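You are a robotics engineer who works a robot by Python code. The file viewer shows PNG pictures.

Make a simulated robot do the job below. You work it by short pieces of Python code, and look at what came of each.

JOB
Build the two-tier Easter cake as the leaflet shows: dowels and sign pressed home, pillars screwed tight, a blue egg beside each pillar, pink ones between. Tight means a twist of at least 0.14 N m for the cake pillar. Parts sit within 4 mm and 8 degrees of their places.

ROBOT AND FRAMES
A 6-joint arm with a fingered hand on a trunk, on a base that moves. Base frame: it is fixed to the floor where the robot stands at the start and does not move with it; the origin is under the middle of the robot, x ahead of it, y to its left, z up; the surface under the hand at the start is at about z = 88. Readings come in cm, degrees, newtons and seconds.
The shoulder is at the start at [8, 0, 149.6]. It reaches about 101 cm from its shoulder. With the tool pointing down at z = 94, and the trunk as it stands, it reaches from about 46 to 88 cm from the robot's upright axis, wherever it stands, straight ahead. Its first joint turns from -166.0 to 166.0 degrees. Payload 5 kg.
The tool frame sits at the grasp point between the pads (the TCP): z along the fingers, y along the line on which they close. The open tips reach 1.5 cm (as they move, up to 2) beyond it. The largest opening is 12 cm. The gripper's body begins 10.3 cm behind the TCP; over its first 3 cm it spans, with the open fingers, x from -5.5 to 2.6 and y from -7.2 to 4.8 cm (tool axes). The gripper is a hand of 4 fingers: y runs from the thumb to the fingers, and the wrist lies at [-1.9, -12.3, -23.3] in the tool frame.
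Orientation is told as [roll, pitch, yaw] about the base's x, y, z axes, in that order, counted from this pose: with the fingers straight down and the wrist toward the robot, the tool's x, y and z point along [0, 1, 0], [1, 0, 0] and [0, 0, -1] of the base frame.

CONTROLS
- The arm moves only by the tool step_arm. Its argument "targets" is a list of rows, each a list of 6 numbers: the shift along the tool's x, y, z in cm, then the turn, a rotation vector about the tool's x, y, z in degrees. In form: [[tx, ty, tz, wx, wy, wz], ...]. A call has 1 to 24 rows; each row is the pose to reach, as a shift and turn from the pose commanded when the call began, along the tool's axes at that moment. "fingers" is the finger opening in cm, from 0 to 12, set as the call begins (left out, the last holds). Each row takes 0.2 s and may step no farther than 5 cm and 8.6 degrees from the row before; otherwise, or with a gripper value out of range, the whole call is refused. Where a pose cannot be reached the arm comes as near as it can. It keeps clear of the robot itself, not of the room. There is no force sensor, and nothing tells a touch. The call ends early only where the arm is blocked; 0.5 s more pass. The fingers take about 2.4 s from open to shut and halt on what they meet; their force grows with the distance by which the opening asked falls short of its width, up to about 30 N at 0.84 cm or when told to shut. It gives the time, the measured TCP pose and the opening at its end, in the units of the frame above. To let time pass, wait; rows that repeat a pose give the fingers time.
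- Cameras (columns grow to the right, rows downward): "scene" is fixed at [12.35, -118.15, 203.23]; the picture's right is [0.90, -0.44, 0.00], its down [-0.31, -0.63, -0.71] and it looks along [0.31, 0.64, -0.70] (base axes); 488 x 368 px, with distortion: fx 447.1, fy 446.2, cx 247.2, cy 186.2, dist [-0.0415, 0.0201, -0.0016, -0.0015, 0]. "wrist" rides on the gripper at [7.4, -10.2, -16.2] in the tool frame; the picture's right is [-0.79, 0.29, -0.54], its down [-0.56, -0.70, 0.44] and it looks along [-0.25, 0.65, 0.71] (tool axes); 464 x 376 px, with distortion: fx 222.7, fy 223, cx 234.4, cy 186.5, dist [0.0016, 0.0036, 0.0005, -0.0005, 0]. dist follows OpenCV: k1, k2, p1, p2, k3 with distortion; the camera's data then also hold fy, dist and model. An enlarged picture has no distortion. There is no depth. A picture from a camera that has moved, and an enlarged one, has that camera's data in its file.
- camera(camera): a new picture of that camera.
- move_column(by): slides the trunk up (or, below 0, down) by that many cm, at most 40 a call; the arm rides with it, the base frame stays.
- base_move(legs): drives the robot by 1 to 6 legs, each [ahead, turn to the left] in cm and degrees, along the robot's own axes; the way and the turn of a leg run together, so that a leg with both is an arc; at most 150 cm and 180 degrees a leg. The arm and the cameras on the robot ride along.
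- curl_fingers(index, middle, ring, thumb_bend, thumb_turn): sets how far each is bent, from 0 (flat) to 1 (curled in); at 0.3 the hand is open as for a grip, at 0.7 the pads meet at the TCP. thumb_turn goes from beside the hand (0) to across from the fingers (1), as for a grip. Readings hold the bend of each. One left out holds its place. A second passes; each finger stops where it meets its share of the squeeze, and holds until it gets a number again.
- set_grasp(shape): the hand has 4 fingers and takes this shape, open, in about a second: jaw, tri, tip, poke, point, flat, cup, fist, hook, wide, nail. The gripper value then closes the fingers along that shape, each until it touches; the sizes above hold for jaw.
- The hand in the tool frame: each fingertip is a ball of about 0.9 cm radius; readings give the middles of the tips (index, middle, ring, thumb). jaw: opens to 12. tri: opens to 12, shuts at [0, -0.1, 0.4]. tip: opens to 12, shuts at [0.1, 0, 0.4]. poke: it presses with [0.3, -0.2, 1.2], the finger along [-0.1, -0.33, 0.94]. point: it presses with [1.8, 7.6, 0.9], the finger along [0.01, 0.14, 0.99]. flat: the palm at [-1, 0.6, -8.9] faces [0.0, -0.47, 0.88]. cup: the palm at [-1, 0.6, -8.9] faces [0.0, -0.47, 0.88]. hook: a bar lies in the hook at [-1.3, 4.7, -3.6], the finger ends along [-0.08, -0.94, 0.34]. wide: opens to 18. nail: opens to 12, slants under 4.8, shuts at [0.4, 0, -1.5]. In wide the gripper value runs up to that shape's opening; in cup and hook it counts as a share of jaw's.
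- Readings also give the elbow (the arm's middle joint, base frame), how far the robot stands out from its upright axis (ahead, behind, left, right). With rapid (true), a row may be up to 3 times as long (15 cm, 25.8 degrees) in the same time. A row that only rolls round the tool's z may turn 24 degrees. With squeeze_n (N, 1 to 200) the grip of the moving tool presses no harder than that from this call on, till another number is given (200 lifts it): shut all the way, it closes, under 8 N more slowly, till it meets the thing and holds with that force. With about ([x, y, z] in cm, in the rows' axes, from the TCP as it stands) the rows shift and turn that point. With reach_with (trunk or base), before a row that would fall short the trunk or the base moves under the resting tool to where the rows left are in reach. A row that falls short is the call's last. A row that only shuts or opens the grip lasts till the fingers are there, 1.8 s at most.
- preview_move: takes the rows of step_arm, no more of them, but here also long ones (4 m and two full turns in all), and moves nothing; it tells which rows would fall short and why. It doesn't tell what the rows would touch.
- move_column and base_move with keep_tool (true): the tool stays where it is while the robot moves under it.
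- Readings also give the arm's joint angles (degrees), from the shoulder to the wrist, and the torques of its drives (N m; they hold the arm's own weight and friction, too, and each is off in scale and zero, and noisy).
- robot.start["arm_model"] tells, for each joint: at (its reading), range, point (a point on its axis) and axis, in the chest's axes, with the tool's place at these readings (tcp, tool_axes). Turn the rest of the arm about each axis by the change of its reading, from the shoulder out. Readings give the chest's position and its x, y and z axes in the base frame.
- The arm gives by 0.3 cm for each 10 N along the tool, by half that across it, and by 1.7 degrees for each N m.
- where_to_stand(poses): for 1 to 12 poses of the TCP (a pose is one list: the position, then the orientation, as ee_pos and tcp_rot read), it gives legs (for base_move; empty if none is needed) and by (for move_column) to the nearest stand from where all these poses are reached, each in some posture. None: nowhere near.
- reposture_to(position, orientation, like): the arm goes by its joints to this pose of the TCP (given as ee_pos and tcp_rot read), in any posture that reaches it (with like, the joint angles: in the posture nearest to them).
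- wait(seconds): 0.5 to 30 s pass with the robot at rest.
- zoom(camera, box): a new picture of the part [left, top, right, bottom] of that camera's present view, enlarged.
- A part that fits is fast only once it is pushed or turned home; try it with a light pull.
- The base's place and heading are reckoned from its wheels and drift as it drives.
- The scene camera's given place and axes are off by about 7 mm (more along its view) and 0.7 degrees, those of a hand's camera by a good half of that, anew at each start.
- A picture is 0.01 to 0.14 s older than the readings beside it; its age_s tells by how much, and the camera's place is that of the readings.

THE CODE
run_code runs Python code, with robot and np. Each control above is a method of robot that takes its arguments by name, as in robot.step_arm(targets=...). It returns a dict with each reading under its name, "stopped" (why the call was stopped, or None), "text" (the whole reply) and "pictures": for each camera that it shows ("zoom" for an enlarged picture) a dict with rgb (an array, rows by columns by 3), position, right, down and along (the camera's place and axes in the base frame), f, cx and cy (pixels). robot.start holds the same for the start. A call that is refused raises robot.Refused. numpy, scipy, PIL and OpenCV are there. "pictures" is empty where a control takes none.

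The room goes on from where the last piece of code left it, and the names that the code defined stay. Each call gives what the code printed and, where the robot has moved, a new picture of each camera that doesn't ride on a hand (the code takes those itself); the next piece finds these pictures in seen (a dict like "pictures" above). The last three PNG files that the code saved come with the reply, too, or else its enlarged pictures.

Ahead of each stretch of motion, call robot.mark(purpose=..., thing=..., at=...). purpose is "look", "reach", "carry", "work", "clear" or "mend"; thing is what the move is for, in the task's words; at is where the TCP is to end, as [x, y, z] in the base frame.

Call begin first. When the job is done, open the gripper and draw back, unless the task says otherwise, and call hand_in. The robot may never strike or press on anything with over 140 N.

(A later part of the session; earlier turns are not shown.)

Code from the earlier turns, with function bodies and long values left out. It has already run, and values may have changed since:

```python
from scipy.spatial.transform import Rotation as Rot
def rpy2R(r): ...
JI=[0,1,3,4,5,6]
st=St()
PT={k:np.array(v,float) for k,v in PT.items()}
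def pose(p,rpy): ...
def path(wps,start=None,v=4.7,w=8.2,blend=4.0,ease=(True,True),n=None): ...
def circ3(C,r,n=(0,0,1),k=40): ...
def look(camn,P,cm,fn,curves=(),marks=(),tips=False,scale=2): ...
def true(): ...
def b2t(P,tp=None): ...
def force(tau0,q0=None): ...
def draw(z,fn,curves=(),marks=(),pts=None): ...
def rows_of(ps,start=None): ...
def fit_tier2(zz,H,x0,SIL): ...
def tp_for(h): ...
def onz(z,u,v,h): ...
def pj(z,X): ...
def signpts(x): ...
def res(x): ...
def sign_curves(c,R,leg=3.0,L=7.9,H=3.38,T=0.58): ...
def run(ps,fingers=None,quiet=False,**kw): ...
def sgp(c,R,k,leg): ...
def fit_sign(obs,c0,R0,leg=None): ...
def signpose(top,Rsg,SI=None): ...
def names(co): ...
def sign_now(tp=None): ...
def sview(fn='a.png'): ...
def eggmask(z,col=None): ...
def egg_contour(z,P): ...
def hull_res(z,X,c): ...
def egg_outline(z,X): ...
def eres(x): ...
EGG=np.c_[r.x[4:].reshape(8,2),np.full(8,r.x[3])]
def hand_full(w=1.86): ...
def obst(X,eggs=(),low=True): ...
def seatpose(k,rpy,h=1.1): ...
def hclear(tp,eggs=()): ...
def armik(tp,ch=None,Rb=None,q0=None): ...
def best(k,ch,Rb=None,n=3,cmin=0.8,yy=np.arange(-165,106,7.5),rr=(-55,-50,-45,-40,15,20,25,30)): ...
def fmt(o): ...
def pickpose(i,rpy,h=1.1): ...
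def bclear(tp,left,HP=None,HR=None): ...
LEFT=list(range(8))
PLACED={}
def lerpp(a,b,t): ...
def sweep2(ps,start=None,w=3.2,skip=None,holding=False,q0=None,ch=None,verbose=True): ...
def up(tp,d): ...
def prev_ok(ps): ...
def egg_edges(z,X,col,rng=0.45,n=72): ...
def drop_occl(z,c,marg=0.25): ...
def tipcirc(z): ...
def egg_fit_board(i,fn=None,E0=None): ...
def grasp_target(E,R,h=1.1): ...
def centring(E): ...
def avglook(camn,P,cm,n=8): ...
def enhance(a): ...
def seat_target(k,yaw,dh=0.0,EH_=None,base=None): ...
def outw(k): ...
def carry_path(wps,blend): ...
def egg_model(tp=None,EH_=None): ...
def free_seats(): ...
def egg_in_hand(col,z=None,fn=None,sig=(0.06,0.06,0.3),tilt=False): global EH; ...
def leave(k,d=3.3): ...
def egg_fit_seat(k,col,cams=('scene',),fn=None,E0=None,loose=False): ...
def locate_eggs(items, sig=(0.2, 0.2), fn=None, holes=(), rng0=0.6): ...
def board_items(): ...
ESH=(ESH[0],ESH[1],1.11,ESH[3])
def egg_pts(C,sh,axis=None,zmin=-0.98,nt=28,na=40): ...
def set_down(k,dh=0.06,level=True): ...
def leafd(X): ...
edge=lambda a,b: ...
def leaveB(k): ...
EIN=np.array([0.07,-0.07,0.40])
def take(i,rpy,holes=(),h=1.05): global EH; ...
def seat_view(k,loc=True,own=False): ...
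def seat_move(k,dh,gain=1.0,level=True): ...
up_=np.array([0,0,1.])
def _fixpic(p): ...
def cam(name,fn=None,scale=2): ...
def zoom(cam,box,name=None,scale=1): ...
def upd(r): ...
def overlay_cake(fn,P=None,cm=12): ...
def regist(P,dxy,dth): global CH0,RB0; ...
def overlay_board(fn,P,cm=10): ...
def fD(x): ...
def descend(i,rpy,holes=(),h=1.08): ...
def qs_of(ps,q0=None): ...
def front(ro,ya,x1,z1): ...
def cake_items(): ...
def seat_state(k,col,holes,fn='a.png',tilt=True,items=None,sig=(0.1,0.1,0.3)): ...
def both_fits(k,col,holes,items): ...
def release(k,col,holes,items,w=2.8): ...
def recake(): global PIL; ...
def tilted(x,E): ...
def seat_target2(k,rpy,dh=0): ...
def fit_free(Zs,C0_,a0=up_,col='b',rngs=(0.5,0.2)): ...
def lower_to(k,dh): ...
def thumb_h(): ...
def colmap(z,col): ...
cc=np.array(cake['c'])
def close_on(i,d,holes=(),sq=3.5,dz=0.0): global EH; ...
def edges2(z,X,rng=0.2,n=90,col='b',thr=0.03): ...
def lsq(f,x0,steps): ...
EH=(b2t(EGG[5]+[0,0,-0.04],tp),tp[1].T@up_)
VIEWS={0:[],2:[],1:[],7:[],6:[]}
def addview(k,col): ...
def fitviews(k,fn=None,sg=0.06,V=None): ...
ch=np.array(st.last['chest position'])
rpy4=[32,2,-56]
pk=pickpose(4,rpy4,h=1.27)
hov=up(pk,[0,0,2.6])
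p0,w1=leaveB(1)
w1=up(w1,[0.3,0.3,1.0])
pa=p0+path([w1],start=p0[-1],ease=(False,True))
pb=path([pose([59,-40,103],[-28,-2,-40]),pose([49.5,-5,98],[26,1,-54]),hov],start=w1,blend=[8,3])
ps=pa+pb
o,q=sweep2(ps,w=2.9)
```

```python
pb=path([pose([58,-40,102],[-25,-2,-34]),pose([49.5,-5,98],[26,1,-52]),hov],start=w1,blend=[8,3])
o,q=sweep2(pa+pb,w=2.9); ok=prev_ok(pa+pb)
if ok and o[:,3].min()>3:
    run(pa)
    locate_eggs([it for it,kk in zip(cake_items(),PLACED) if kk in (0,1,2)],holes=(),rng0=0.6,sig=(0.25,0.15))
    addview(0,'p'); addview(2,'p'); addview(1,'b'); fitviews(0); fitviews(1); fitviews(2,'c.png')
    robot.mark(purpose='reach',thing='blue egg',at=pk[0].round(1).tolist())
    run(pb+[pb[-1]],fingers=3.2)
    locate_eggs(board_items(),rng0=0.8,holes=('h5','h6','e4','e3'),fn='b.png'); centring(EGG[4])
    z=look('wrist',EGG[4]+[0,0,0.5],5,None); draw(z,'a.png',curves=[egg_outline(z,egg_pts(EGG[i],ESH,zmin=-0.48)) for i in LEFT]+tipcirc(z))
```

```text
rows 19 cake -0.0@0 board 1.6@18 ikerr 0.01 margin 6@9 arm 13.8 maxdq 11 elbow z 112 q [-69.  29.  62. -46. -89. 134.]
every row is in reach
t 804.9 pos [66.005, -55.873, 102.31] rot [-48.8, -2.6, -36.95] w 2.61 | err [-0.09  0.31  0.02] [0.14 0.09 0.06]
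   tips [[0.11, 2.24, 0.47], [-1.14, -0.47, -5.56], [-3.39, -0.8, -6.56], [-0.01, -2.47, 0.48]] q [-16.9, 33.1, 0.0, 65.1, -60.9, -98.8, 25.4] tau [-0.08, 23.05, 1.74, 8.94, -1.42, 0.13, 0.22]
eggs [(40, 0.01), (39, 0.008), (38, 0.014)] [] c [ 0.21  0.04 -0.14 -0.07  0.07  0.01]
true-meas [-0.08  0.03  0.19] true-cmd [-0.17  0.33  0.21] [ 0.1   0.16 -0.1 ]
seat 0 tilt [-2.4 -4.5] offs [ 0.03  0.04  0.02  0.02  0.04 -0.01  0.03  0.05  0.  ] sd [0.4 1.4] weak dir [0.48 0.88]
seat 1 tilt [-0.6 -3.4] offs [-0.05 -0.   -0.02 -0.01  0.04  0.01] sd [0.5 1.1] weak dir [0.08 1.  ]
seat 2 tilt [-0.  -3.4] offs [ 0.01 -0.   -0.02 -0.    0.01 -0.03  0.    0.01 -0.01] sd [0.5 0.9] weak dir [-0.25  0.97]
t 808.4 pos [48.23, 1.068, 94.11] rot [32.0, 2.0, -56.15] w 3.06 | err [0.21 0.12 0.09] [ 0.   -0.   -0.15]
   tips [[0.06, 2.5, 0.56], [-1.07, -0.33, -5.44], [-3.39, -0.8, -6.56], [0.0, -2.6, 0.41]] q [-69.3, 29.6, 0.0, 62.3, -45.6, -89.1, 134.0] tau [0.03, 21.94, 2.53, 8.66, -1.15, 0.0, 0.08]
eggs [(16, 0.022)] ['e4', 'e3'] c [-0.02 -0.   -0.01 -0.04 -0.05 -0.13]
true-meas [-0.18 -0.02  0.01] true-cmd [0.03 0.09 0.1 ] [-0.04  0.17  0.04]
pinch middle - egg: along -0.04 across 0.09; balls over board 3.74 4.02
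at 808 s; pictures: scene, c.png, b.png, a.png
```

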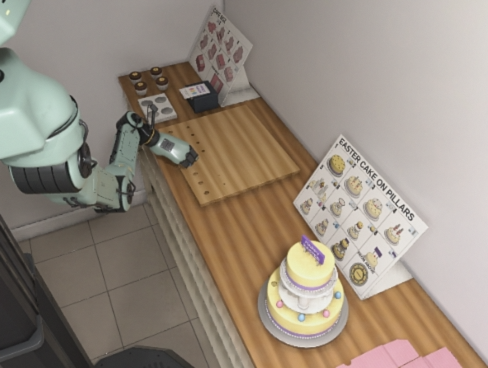

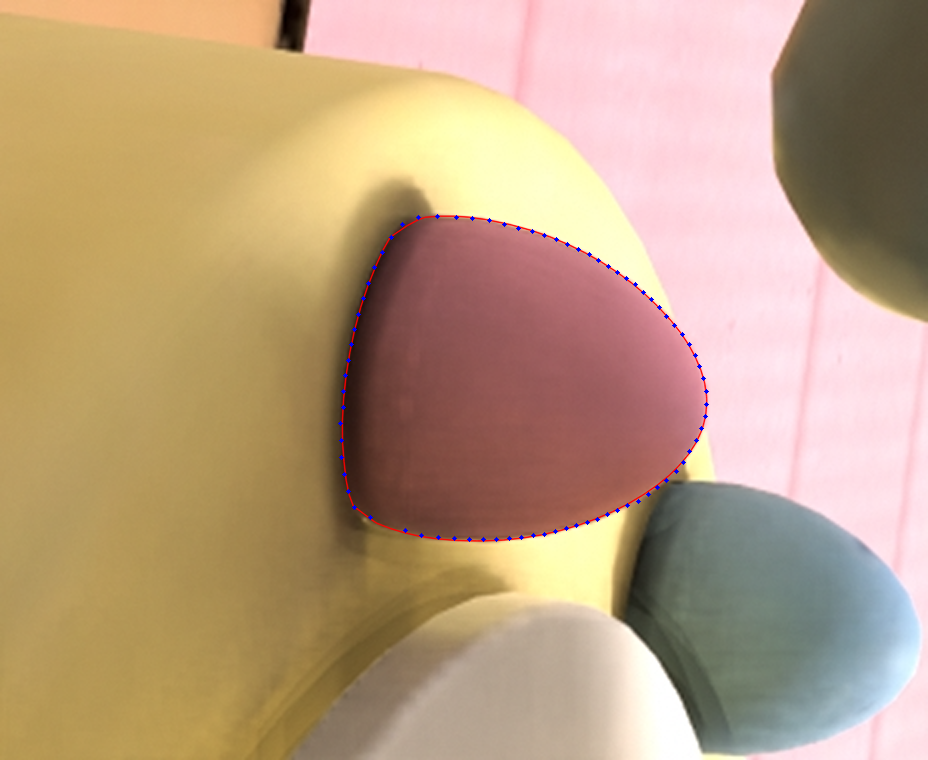

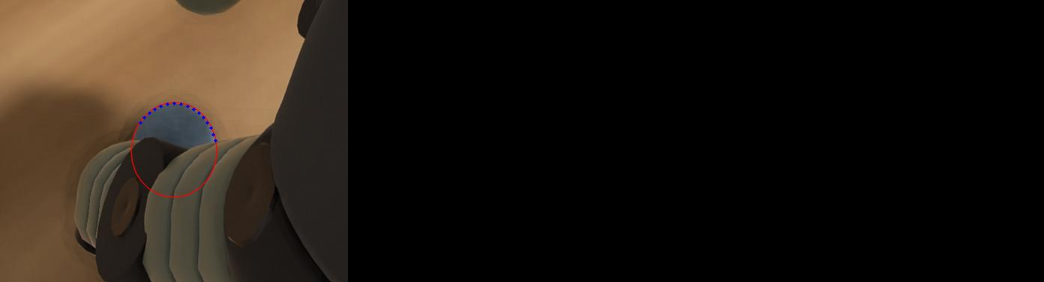

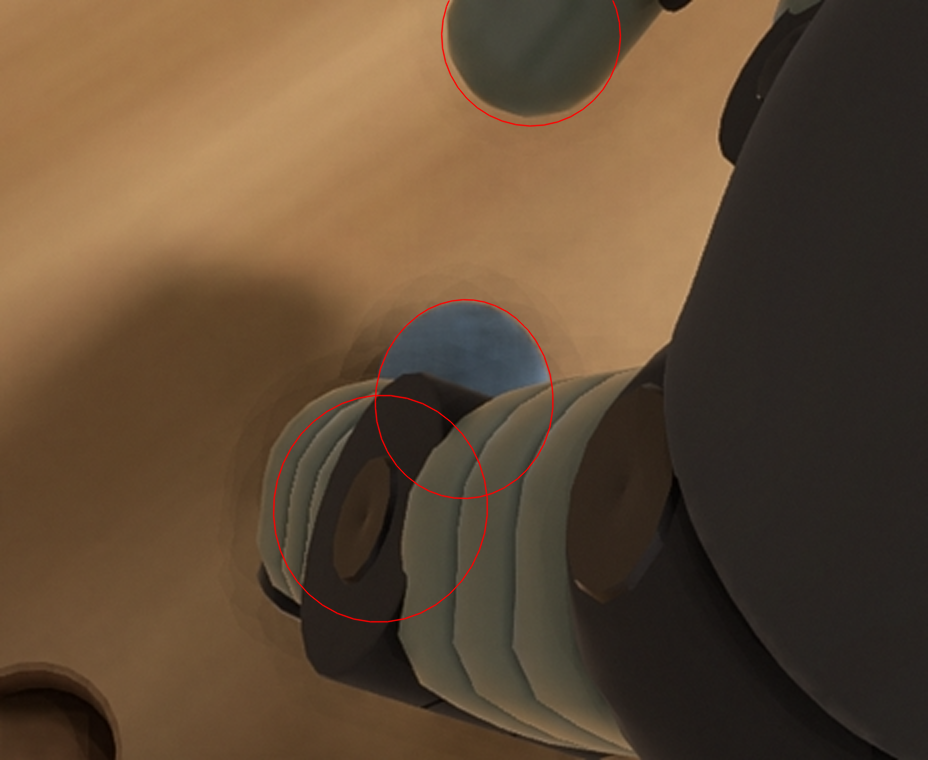

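```python
tauA=np.array(st.last['joint torques'])[JI]
d=descend(4,rpy4,holes=('e4','e3'),h=1.3); print(force(tauA))
```

```text
eggs [(29, 0.01)] ['e4', 'e3'] c [ 0.06  0.09  0.   -0.07 -0.01 -0.09]
true-meas [-0.14  0.08  0.04] true-cmd [-0.01  0.2   0.08] [-0.04  0.32  0.17]
pinch middle - egg: along -0.09 across 0.05; balls over board 1.04 1.32
d [-0.04  0.11  0.79]
[ 1.6  0.3 -2. ]
at 809 s; pictures: scene, b.png, a.png
```

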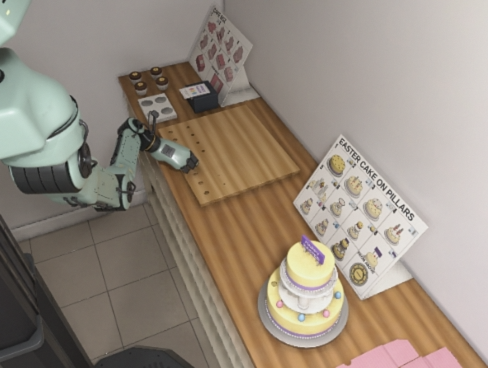

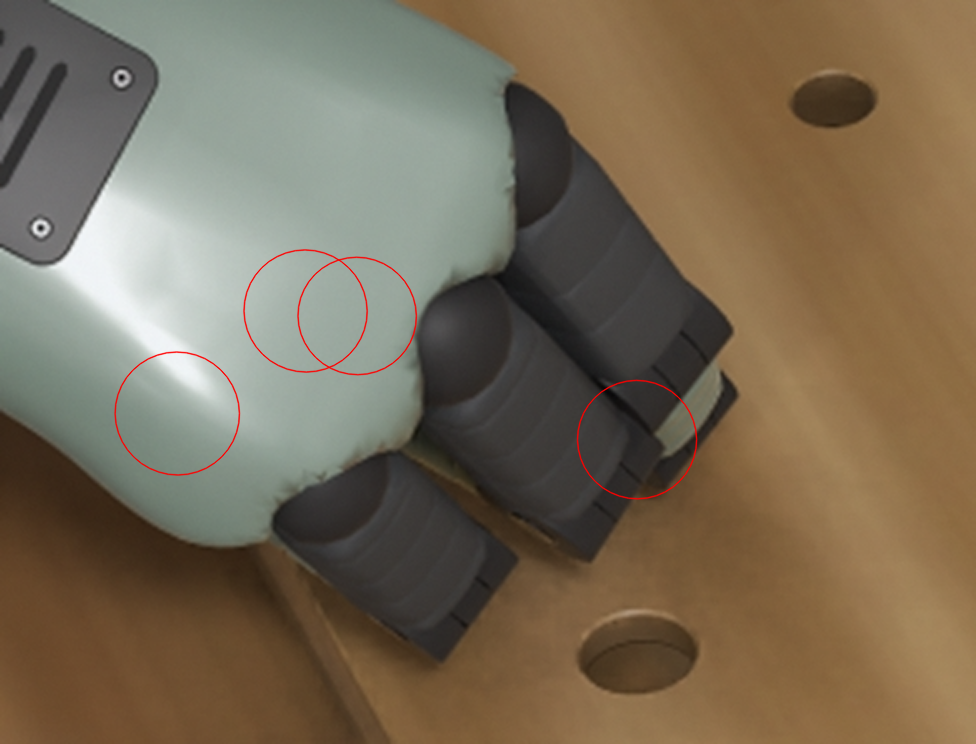

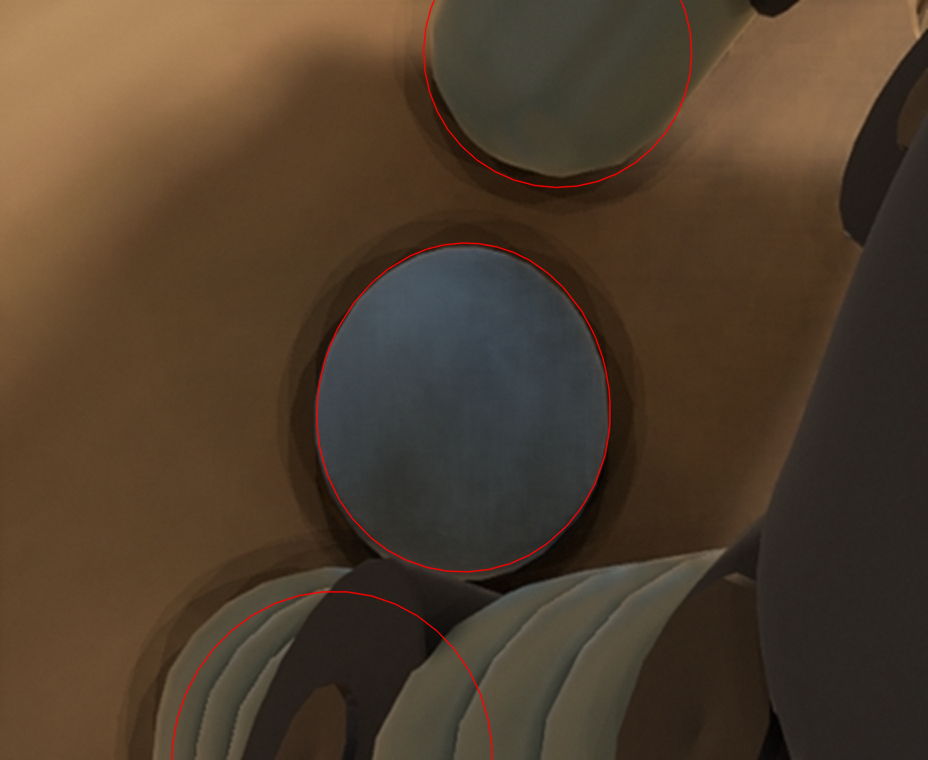

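```python
tauA=np.array(st.last['joint torques'])[JI]
close_on(4,d*0.8,holes=('e4','e3'),sq=3.5,dz=-0.03); print(force(tauA))
```

```text
t 811.2 pos [48.04, 1.069, 91.48] rot [31.8, 2.1, -55.95] w 1.02 | err [0.03 0.28 0.16] [-0.07  0.39  0.1 ]
   tips [[0.23, 1.55, 0.49], [-1.06, -0.4, -6.35], [-3.32, -0.71, -7.3], [0.03, -1.64, 0.4]] q [-69.3, 30.1, 0.0, 56.9, -45.6, -85.7, 137.5] tau [-1.19, 22.89, 1.04, 8.56, -1.17, -0.11, 0.07]
eggs [] ['e4', 'e3'] c [ 0.05  0.11  0.01 -0.04  0.02 -0.02]
true-meas [-0.09 -0.05 -0.1 ] true-cmd [-0.06  0.23  0.07] [-0.06  0.4   0.13]
pinch middle - egg: along -0.07 across 0.06; balls over board 1.18 1.27
lean [-1.52  4.04  0.    0.01] 44
EH [-0.29 -0.    1.06]
[0.6 0.  0.1]
at 811 s; pictures: scene, b.png, a.png
```

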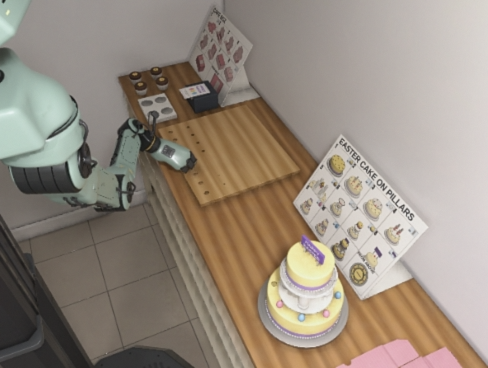

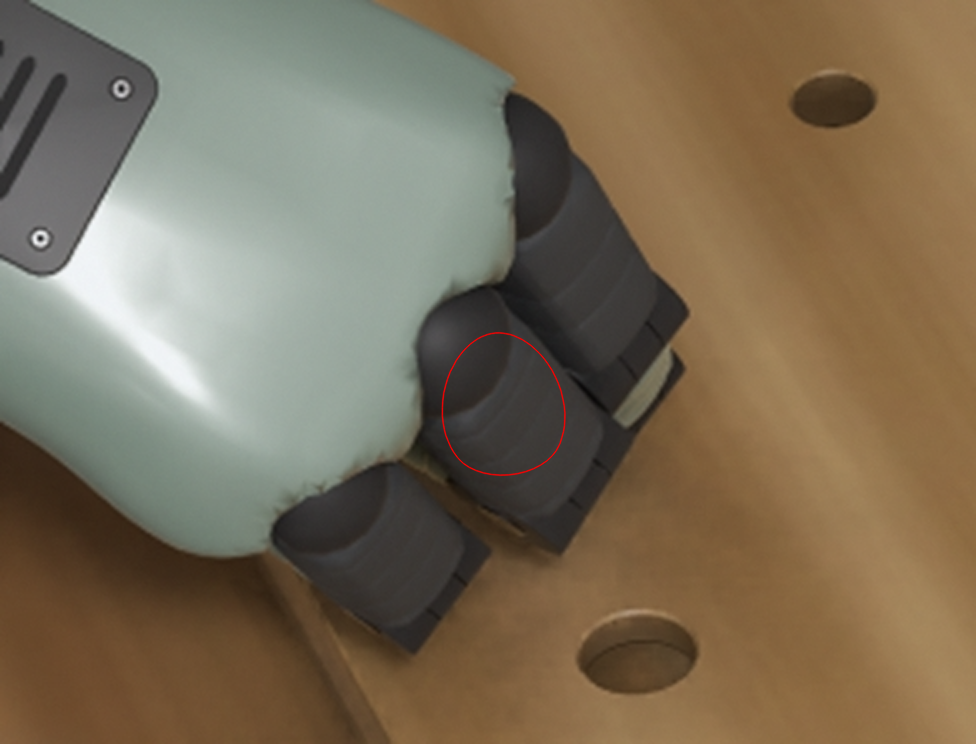

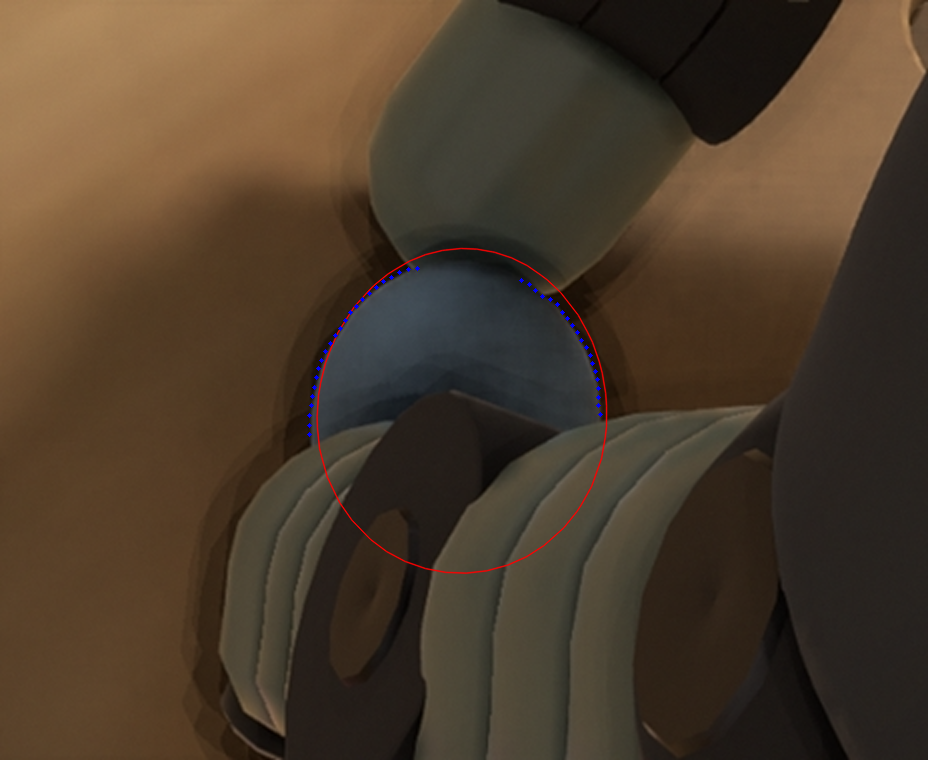

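```python
tp=true(); a_=np.r_[np.radians([-0.9,2.2]),1]; a_/=np.linalg.norm(a_); EH=(EH[0],tp[1].T@a_); print(EH)
t_=seat_target(7,-121,dh=-0.11,base=(32,2)); hov=up(t_,[0,0,1.5]); print(t_[0],Rot.from_matrix(t_[1]@rpy2R([32,2,-121]).T).as_rotvec(degrees=True).round(1))
o7=outw(7)
wps=[up(st.cmd,[0,-1.5,6.0]),(np.array([47.5,-45,101.8]),seat_target(7,-105,base=(32,2))[1]),up(t_,o7*1.6+[0,0.8,3.0]),hov]
ps=carry_path(wps,[4,6,1.2]); o,q=sweep2(ps,w=1.1,holding=True,skip=4); print(o[:,0].round(1),o[:,1].round(1),o[:,3].round(0),qs_of(ps)[:,1].min(),prev_ok(ps))
```

```text
(array([-2.93863402e-01, -7.84203467e-04,  1.05776163e+00]), array([ 0.53259546, -0.07735156, -0.84282786]))
[ 49.53320745 -61.57416385  98.29796063] [ 1.9 -1.5  0. ]
rows 17 cake 1.2@16 board 1.8@0 ikerr 0.95 margin 0@9 arm 14.6 maxdq 12 elbow z 109 q [ -10.   -1.  115.  -47. -108.  123.]
would fall short: row 11, 12, 13 (row 11: joint 5 at its end (1 is at the shoulder); short by 2.3 cm and 3.0 degrees; another posture of the arm reaches the last pose; with reach_with the robot looks for a place from which the rows are in reach)
[ 1.8  2.5  4.4  7.4  8.2  8.7  9.5 10.1 11.6 12.  12.5 12.9 10.2  7.4
  5.1  2.6  1.2] [ 1.8  2.5  4.4  7.4  8.2  8.7  9.1  9.6 10.  10.5 99.  99.  99.  99.
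 99.  99.  99. ] [28. 28. 21. 16. 12.  9.  6.  3.  1.  0.  0.  0.  0.  0.  2.  4.  7.] -2.2424511416880812 False
at 811 s; pictures: scene
```

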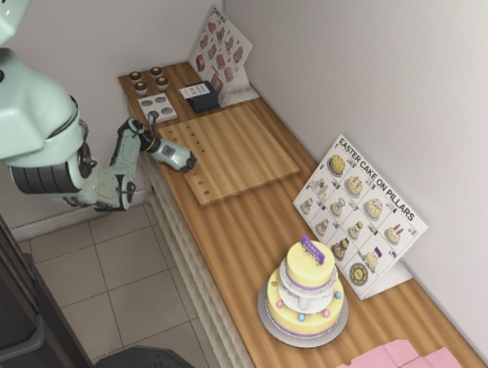

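```python
Ry=lambda y: seat_target(7,y,base=(32,2))[1]
wps=[up(st.cmd,[0,-1.5,5.0]),(np.array([46.5,-42,100.8]),Ry(-84)),(t_[0]+o7*1.8+[0,1.0,2.7],Ry(-114)),hov]
ps=carry_path(wps,[4,6,1.2]); o,q=sweep2(ps,w=1.1,holding=True,skip=4); print(o[:,0].round(1),o[:,1].round(1),o[:,3].round(0),qs_of(ps)[:,1].min(),prev_ok(ps))
```

```text
rows 17 cake 1.2@16 board 1.8@0 ikerr 0.01 margin 7@16 arm 14.6 maxdq 13 elbow z 109 q [ -10.   -1.  115.  -47. -108.  123.]
every row is in reach
[ 1.8  2.5  4.2  6.7  7.4  7.9  8.8 10.4 10.9 11.4 11.9 12.1  8.8  6.2
  4.4  2.2  1.2] [ 1.8  2.5  4.2  6.7  7.4  7.9  8.4  8.8  9.3  9.8 99.  99.  99.  99.
 99.  99.  99. ] [28. 28. 22. 18. 15. 13. 11. 10.  9. 10. 10. 10. 10.  9.  8.  7.  7.] -8.893961572026724 True
at 811 s; pictures: scene
```

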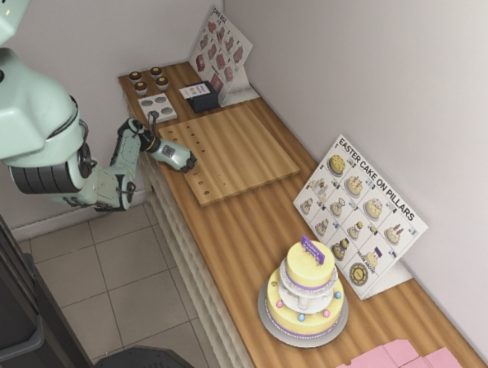

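```python
robot.mark(purpose='carry',thing='blue egg',at=t_[0].round(1).tolist())
run(ps+[ps[-1]])
locate_eggs([it for it,kk in zip(cake_items(),PLACED) if kk in (0,1,6)],holes=(),rng0=0.7,sig=(0.25,0.15),fn='b.png',EW_=1.5)
Ec,Ea=egg_model(); S_=PT['s7']; print((Ec-S_-[0,0,0.37]).round(2))
z=look('wrist',(Ec+S_)/2,4,None)
draw(z,'a.png',curves=[egg_outline(z,egg_pts(Ec,ESH,axis=Ea)),circ3(S_,0.86,up_),circ3(np.r_[cc[:2],97.3],7.55,up_),circ3(np.r_[cc[:2],96.88],10.5,up_)])
zz=look('scene',Ec,5,None); draw(zz,'c.png',curves=[egg_outline(zz,egg_pts(Ec,ESH,axis=Ea)),circ3(S_,0.86,up_)])
```

```text
t 815.3 pos [49.351, -61.453, 99.9] rot [32.0, 4.4, -120.75] w 0.83 | err [-0.18  0.12  0.1 ] [0.12 0.27 0.26]
   tips [[0.25, 1.45, 0.49], [-1.18, -0.39, -6.2], [-3.27, -0.84, -7.23], [0.03, -1.64, 0.4]] q [-10.6, -0.9, 0.0, 115.6, -47.0, -108.6, 123.0] tau [-0.89, 9.52, 1.94, 7.32, -1.15, 0.4, 0.15]
eggs [(40, 0.01), (40, 0.013), (28, 0.01)] [] c [ 0.19  0.09 -0.12 -0.01  0.02  0.01]
true-meas [-0.12  0.12  0.08] true-cmd [-0.3   0.24  0.19] [0.   0.4  0.09]
[-0.31  0.24  1.69]
at 815 s; pictures: scene, b.png, a.png, c.png
```

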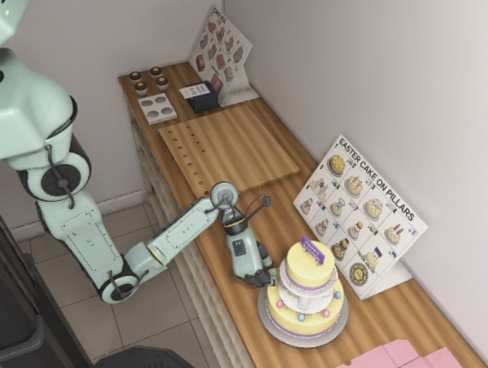

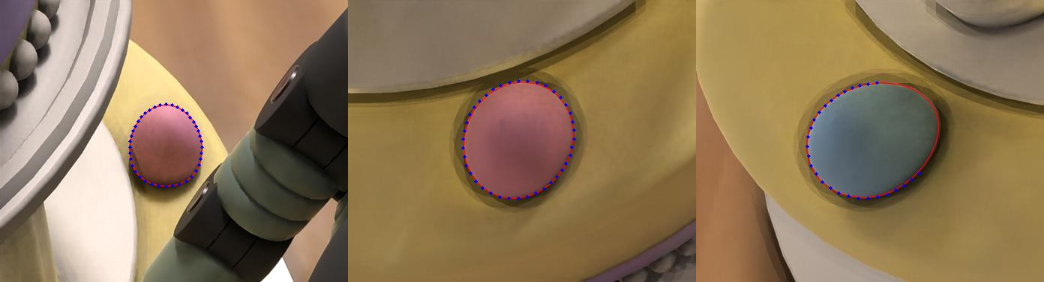

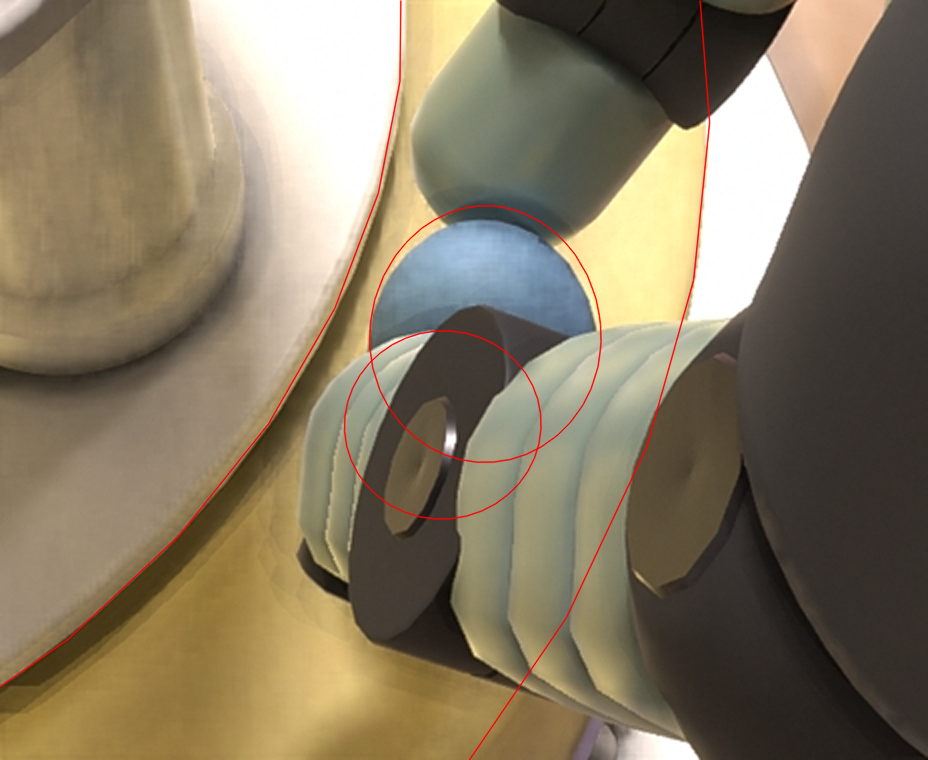

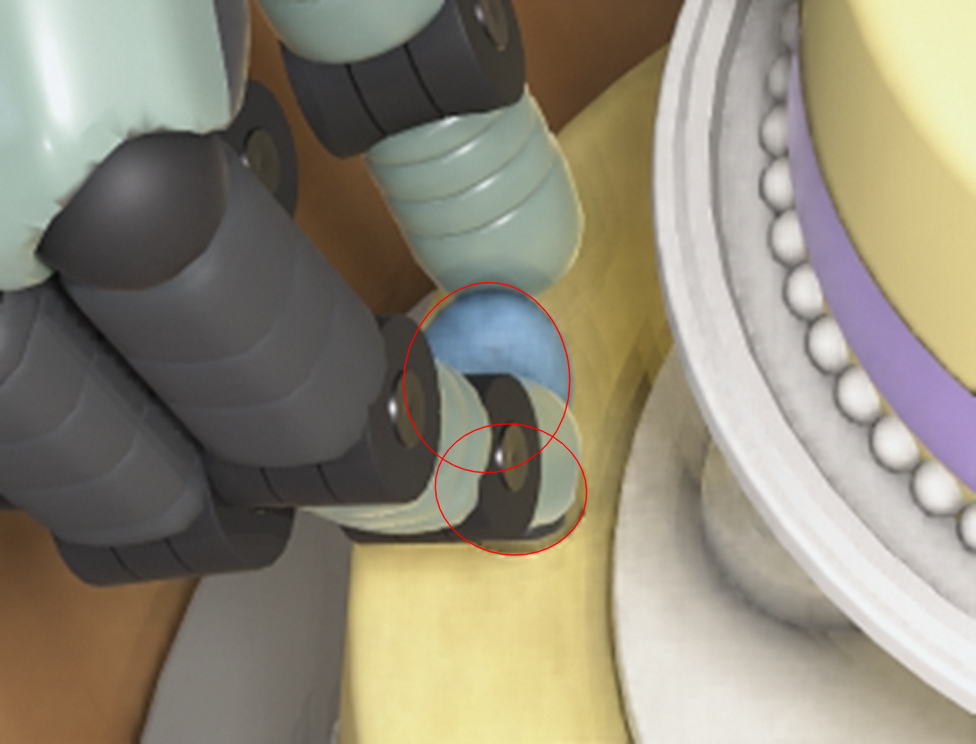

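```python
def inhand2(sig=(0.08,0.08,0.3),st_=5):
    global EH
    tp=true(); Ec,Ea=egg_model(); Z=[look('wrist',Ec,3,None),look('scene',Ec,3,None)]; x=np.zeros(5)
    def mod(x):
        a_=Ea+np.r_[np.radians(x[3:]),0]; return Ec+x[:3],a_/np.linalg.norm(a_)
    for rng in (0.3,0.15):
        C_,a_=mod(x); cs=[drop_occl(z,edges2(z,egg_pts(C_,ESH,axis=a_),rng,thr=0.04),0.1)[:,:2] for z in Z]
        def f(x):
            C_,a_=mod(x); X=egg_pts(C_,ESH,axis=a_); out=[]
            for z,c,s in zip(Z,cs,(0.02,0.04)):
                rr=hull_res(z,X,c); out.append(np.sign(rr)*np.sqrt(np.log1p((rr/s)**2))/np.sqrt(len(c)/8))
            return np.r_[np.concatenate(out),x[:3]/np.array(sig),x[3:]/st_]
        x=lsq(f,x,[.01,.01,.01,.5,.5])
    C_,a_=mod(x); EH=(b2t(C_,tp),tp[1].T@a_); print('shift',x.round(2),[len(c) for c in cs])
    print('egg-seat',(C_-S_-[0,0,0.37]).round(2),'tilt',np.degrees(a_[:2]).round(1),thumb_h())
    for z,c,fn in zip(Z,cs,('a.png','c.png')): draw(z,fn,curves=[egg_outline(z,egg_pts(C_,ESH,axis=a_)),circ3(S_,0.86,up_)],pts=c)
inhand2()
for k,col in ((0,'p'),(1,'b'),(6,'p')): addview(k,col); fitviews(k); fitviews(k,V=VIEWS[k][-1:])
```

```text
shift [ 0.03  0.03 -0.19  0.86 -0.27] [37, 41]
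egg-seat [-0.28  0.26  1.49] tilt [ 1.3 -0.3] [np.float64(2.71), np.float64(2.9)]
seat 0 tilt [-1.2 -2.6] offs [ 0.03  0.04  0.02  0.02  0.04 -0.    0.03  0.05  0.01 -0.    0.01  0.04] sd [0.4 0.7] weak dir [0.46 0.89]
seat 0 tilt [ 0.9 -2.4] offs [-0.    0.01  0.03] sd [1.4 1.8] weak dir [-0.82 -0.57]
seat 1 tilt [-0.3 -2.3] offs [-0.05 -0.   -0.01 -0.01  0.03  0.01 -0.01  0.01 -0.02] sd [0.5 0.5] weak dir [-0.37  0.93]
seat 1 tilt [ 0.6 -1.8] offs [-0.02  0.01 -0.01] sd [0.6 1.6] weak dir [-0.99 -0.16]
seat 6 tilt [-0.6 -2.5] offs [ 0.    0.01 -0.02] sd [0.7 0.8] weak dir [0.12 0.99]
seat 6 tilt [-0.6 -2.5] offs [ 0.    0.01 -0.02] sd [0.7 0.8] weak dir [0.12 0.99]
at 815 s; pictures: a.png, c.png
```

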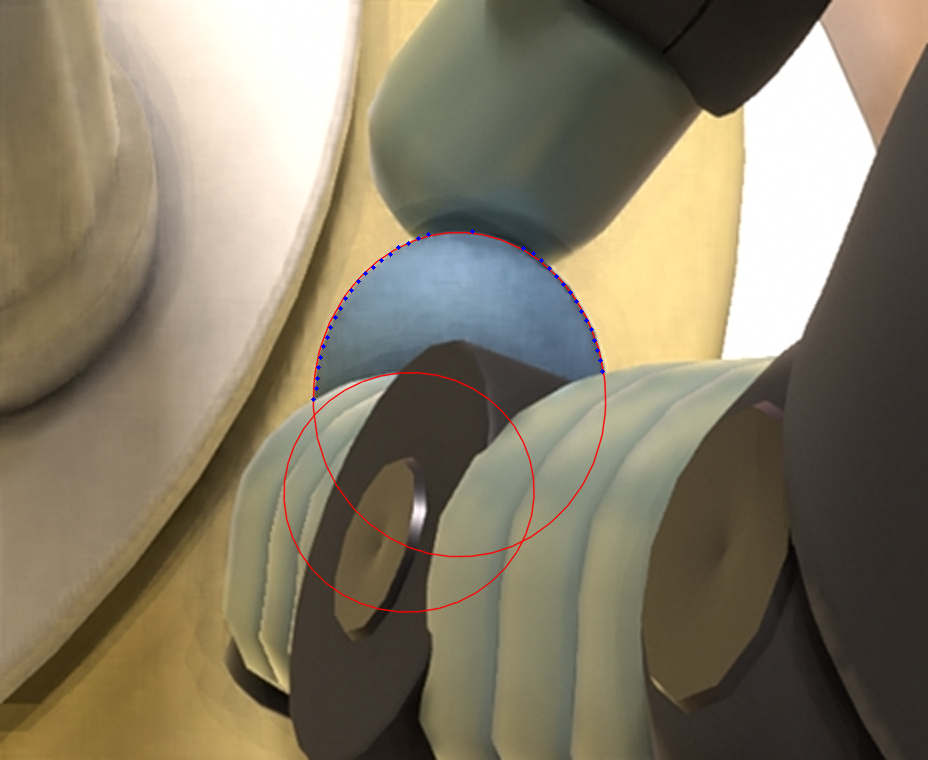

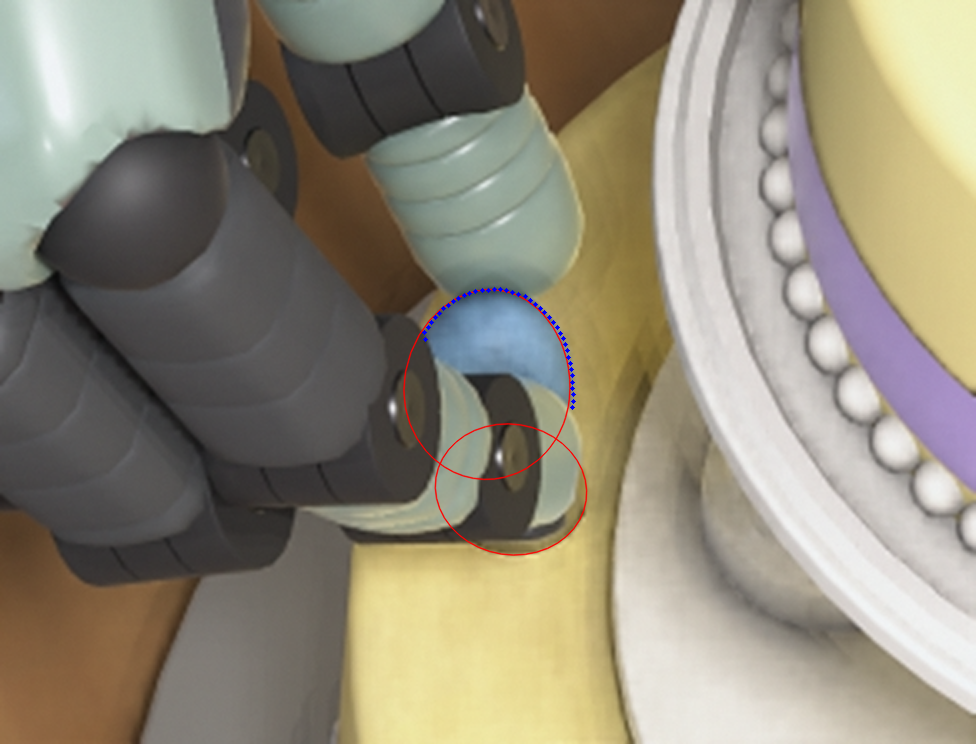

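```python
tauA=np.array(st.last['joint torques'])[JI]
lower_to(7,0.38); print(force(tauA))
locate_eggs([it for it,kk in zip(cake_items(),PLACED) if kk in (0,1,6)],holes=(),rng0=0.5,sig=(0.25,0.15),EW_=1.5)
inhand2(sig=(0.05,0.05,0.15),st_=3)
```

```text
t 816.3 pos [49.63, -61.575, 98.79] rot [32.0, 4.4, -120.75] w 0.85 | err [-0.19  0.26  0.11] [0.12 0.27 0.26]
   tips [[0.25, 1.45, 0.49], [-1.18, -0.39, -6.2], [-3.29, -0.76, -7.15], [0.04, -1.49, 0.42]] q [-10.3, -1.0, 0.0, 113.9, -46.5, -107.1, 124.1] tau [-0.56, 9.28, 1.93, 8.02, -1.14, 0.17, 0.2]
[ 1.2 -0.4 -1.1]
eggs [(40, 0.008), (40, 0.013), (27, 0.011)] [] c [ 0.03  0.07 -0.06  0.01 -0.01 -0.04]
true-meas [-0.11  0.05  0.12] true-cmd [-0.31  0.31  0.23] [-0.04  0.21  0.11]
shift [-0.02 -0.03  0.02 -0.31 -0.37] [40, 40]
egg-seat [-0.    0.04  0.44] tilt [ 0.8 -0.6] [np.float64(1.64), np.float64(1.81)]
at 816 s; pictures: scene, a.png, c.png
```

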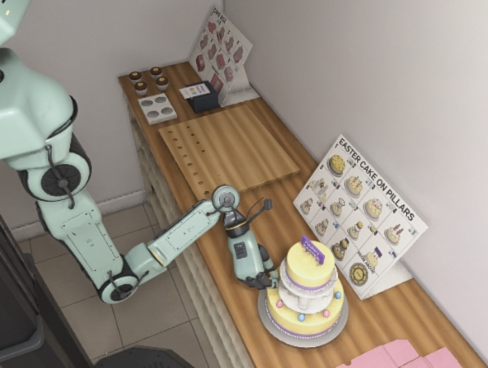

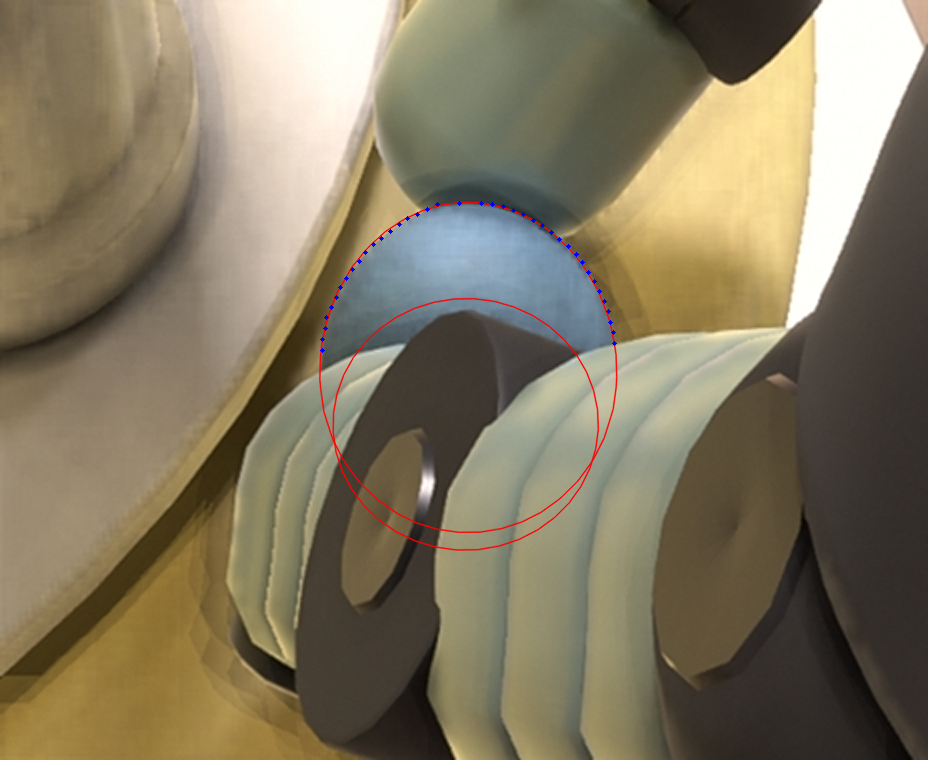

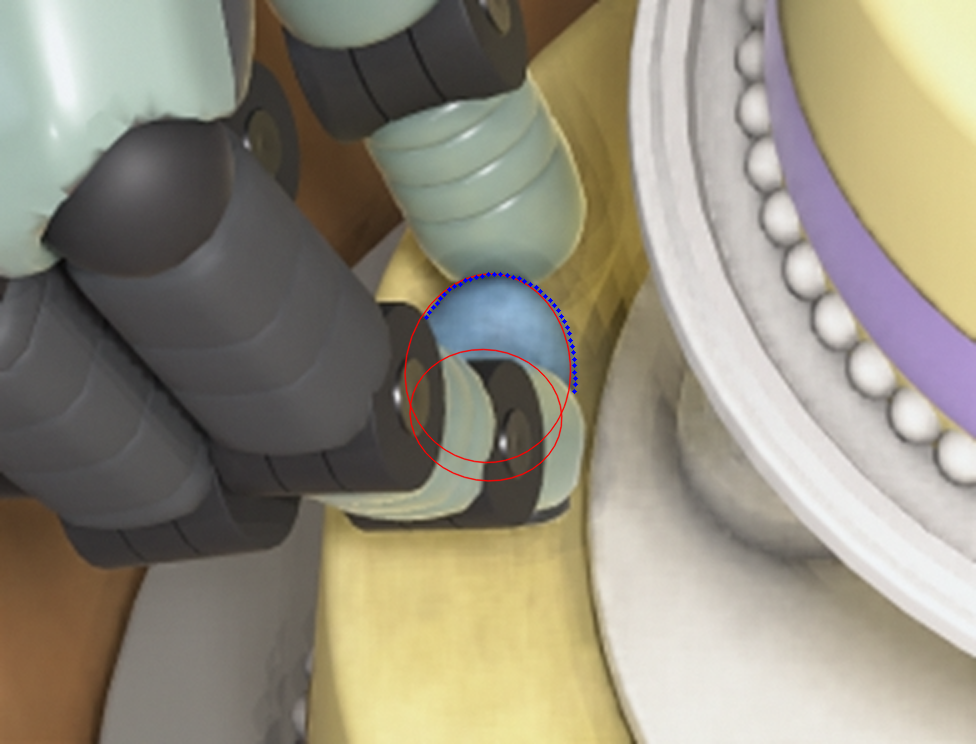

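```python
tauA=np.array(st.last['joint torques'])[JI]
a1=up(st.cmd,[0,-0.04,-0.2]); a2=up(st.cmd,[0,-0.04,-0.37]); run([a1,a2,a2]); print(force(tauA))
locate_eggs([it for it,kk in zip(cake_items(),PLACED) if kk in (0,1,6)],holes=(),rng0=0.5,sig=(0.25,0.15),EW_=1.5)
inhand2(sig=(0.05,0.05,0.1),st_=3)
```

```text
t 817.4 pos [49.598, -61.795, 98.53] rot [32.0, 4.4, -120.75] w 0.86 | err [-0.23  0.08  0.22] [0.12 0.27 0.26]
   tips [[0.25, 1.45, 0.49], [-1.18, -0.39, -6.2], [-3.28, -0.8, -7.06], [0.19, -1.51, 0.43]] q [-10.1, -1.3, 0.0, 113.5, -46.3, -106.6, 124.5] tau [-0.32, 10.89, 2.75, 8.36, -1.16, 0.28, 0.14]
[-0.3 -0.5 -0.8]
eggs [(40, 0.011), (40, 0.015), (27, 0.007)] [] c [ 0.13  0.01 -0.   -0.    0.03  0.03]
true-meas [-0.11  0.17 -0.02] true-cmd [-0.33  0.26  0.2 ] [0.01 0.29 0.21]
shift [ 0.   -0.    0.01  0.14  0.24] [39, 40]
egg-seat [-0.03 -0.05  0.05] tilt [ 1.  -0.4] [np.float64(1.24), np.float64(1.48)]
at 817 s; pictures: scene, a.png, c.png
```

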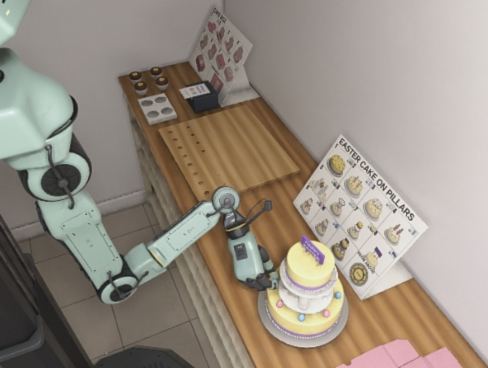

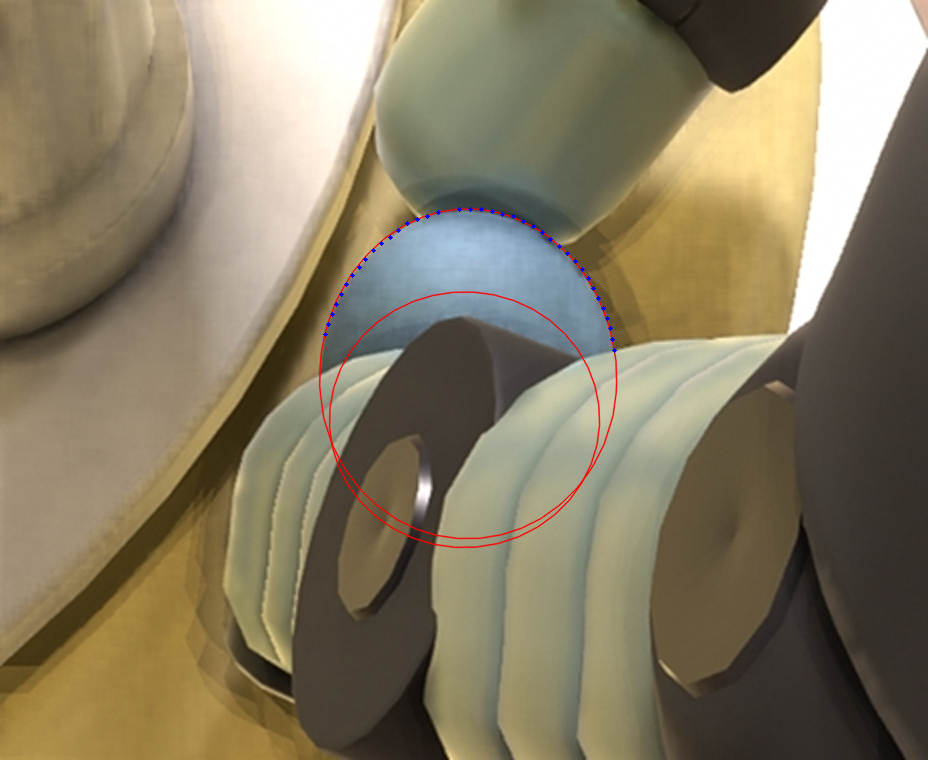

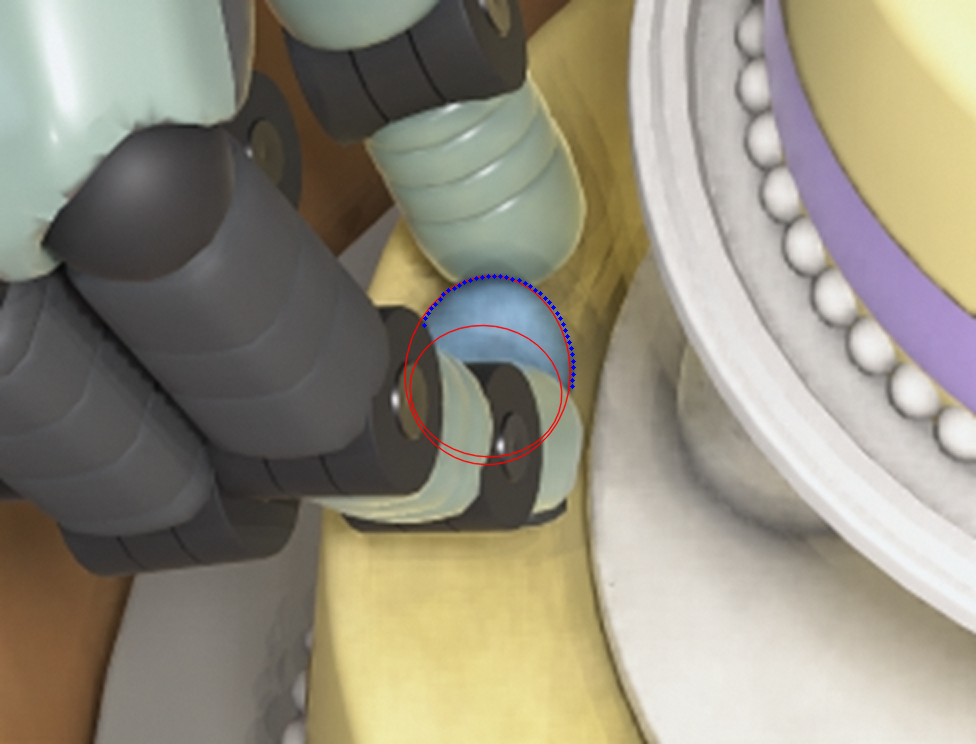

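```python
release(7,'b',(),(0,1,6),w=2.7)
addview(7,'b'); fitviews(7,'a.png')
Eu=PLACED[7]; zz=look('scene',Eu,3,None); c=drop_occl(zz,edges2(zz,egg_pts(Eu,ESH,zmin=-0.37),0.25,thr=0.04),0.1)[:,:2]
fitviews(7,'c.png',V=VIEWS[7]+[(zz,c)],sg=0.04)
```

```text
t 818.9 pos [49.598, -61.795, 98.53] rot [32.0, 4.4, -120.75] w 2.36 | err [-0.23  0.08  0.22] [0.12 0.27 0.26]
   tips [[0.11, 2.24, 0.62], [-1.14, -0.38, -5.69], [-3.4, -0.8, -6.57], [0.03, -2.46, 0.35]] q [-10.1, -1.3, 0.0, 113.5, -46.3, -106.6, 124.5] tau [-0.7, 10.1, 1.71, 8.18, -1.19, 0.28, 0.16]
force change [0.1 0.1 0.2]
eggs [(40, 0.01), (40, 0.016), (27, 0.007)] [] c [ 0.13  0.03 -0.    0.01  0.04  0.05]
true-meas [-0.1   0.17 -0.01] true-cmd [-0.33  0.26  0.21] [0.   0.29 0.19]
seat 7 tilt [-1.3 -0.8] offs [-0.01  0.   -0.01] sd [1.6 2.8] weak dir [0.59 0.8 ]
seat 7 tilt [-0.6 -1.5] offs [-0.01  0.   -0.01  0.05 -0.02  0.  ] sd [1.1 1.7] weak dir [-0.73 -0.68]
at 819 s; pictures: scene, b.png, a.png, c.png
```

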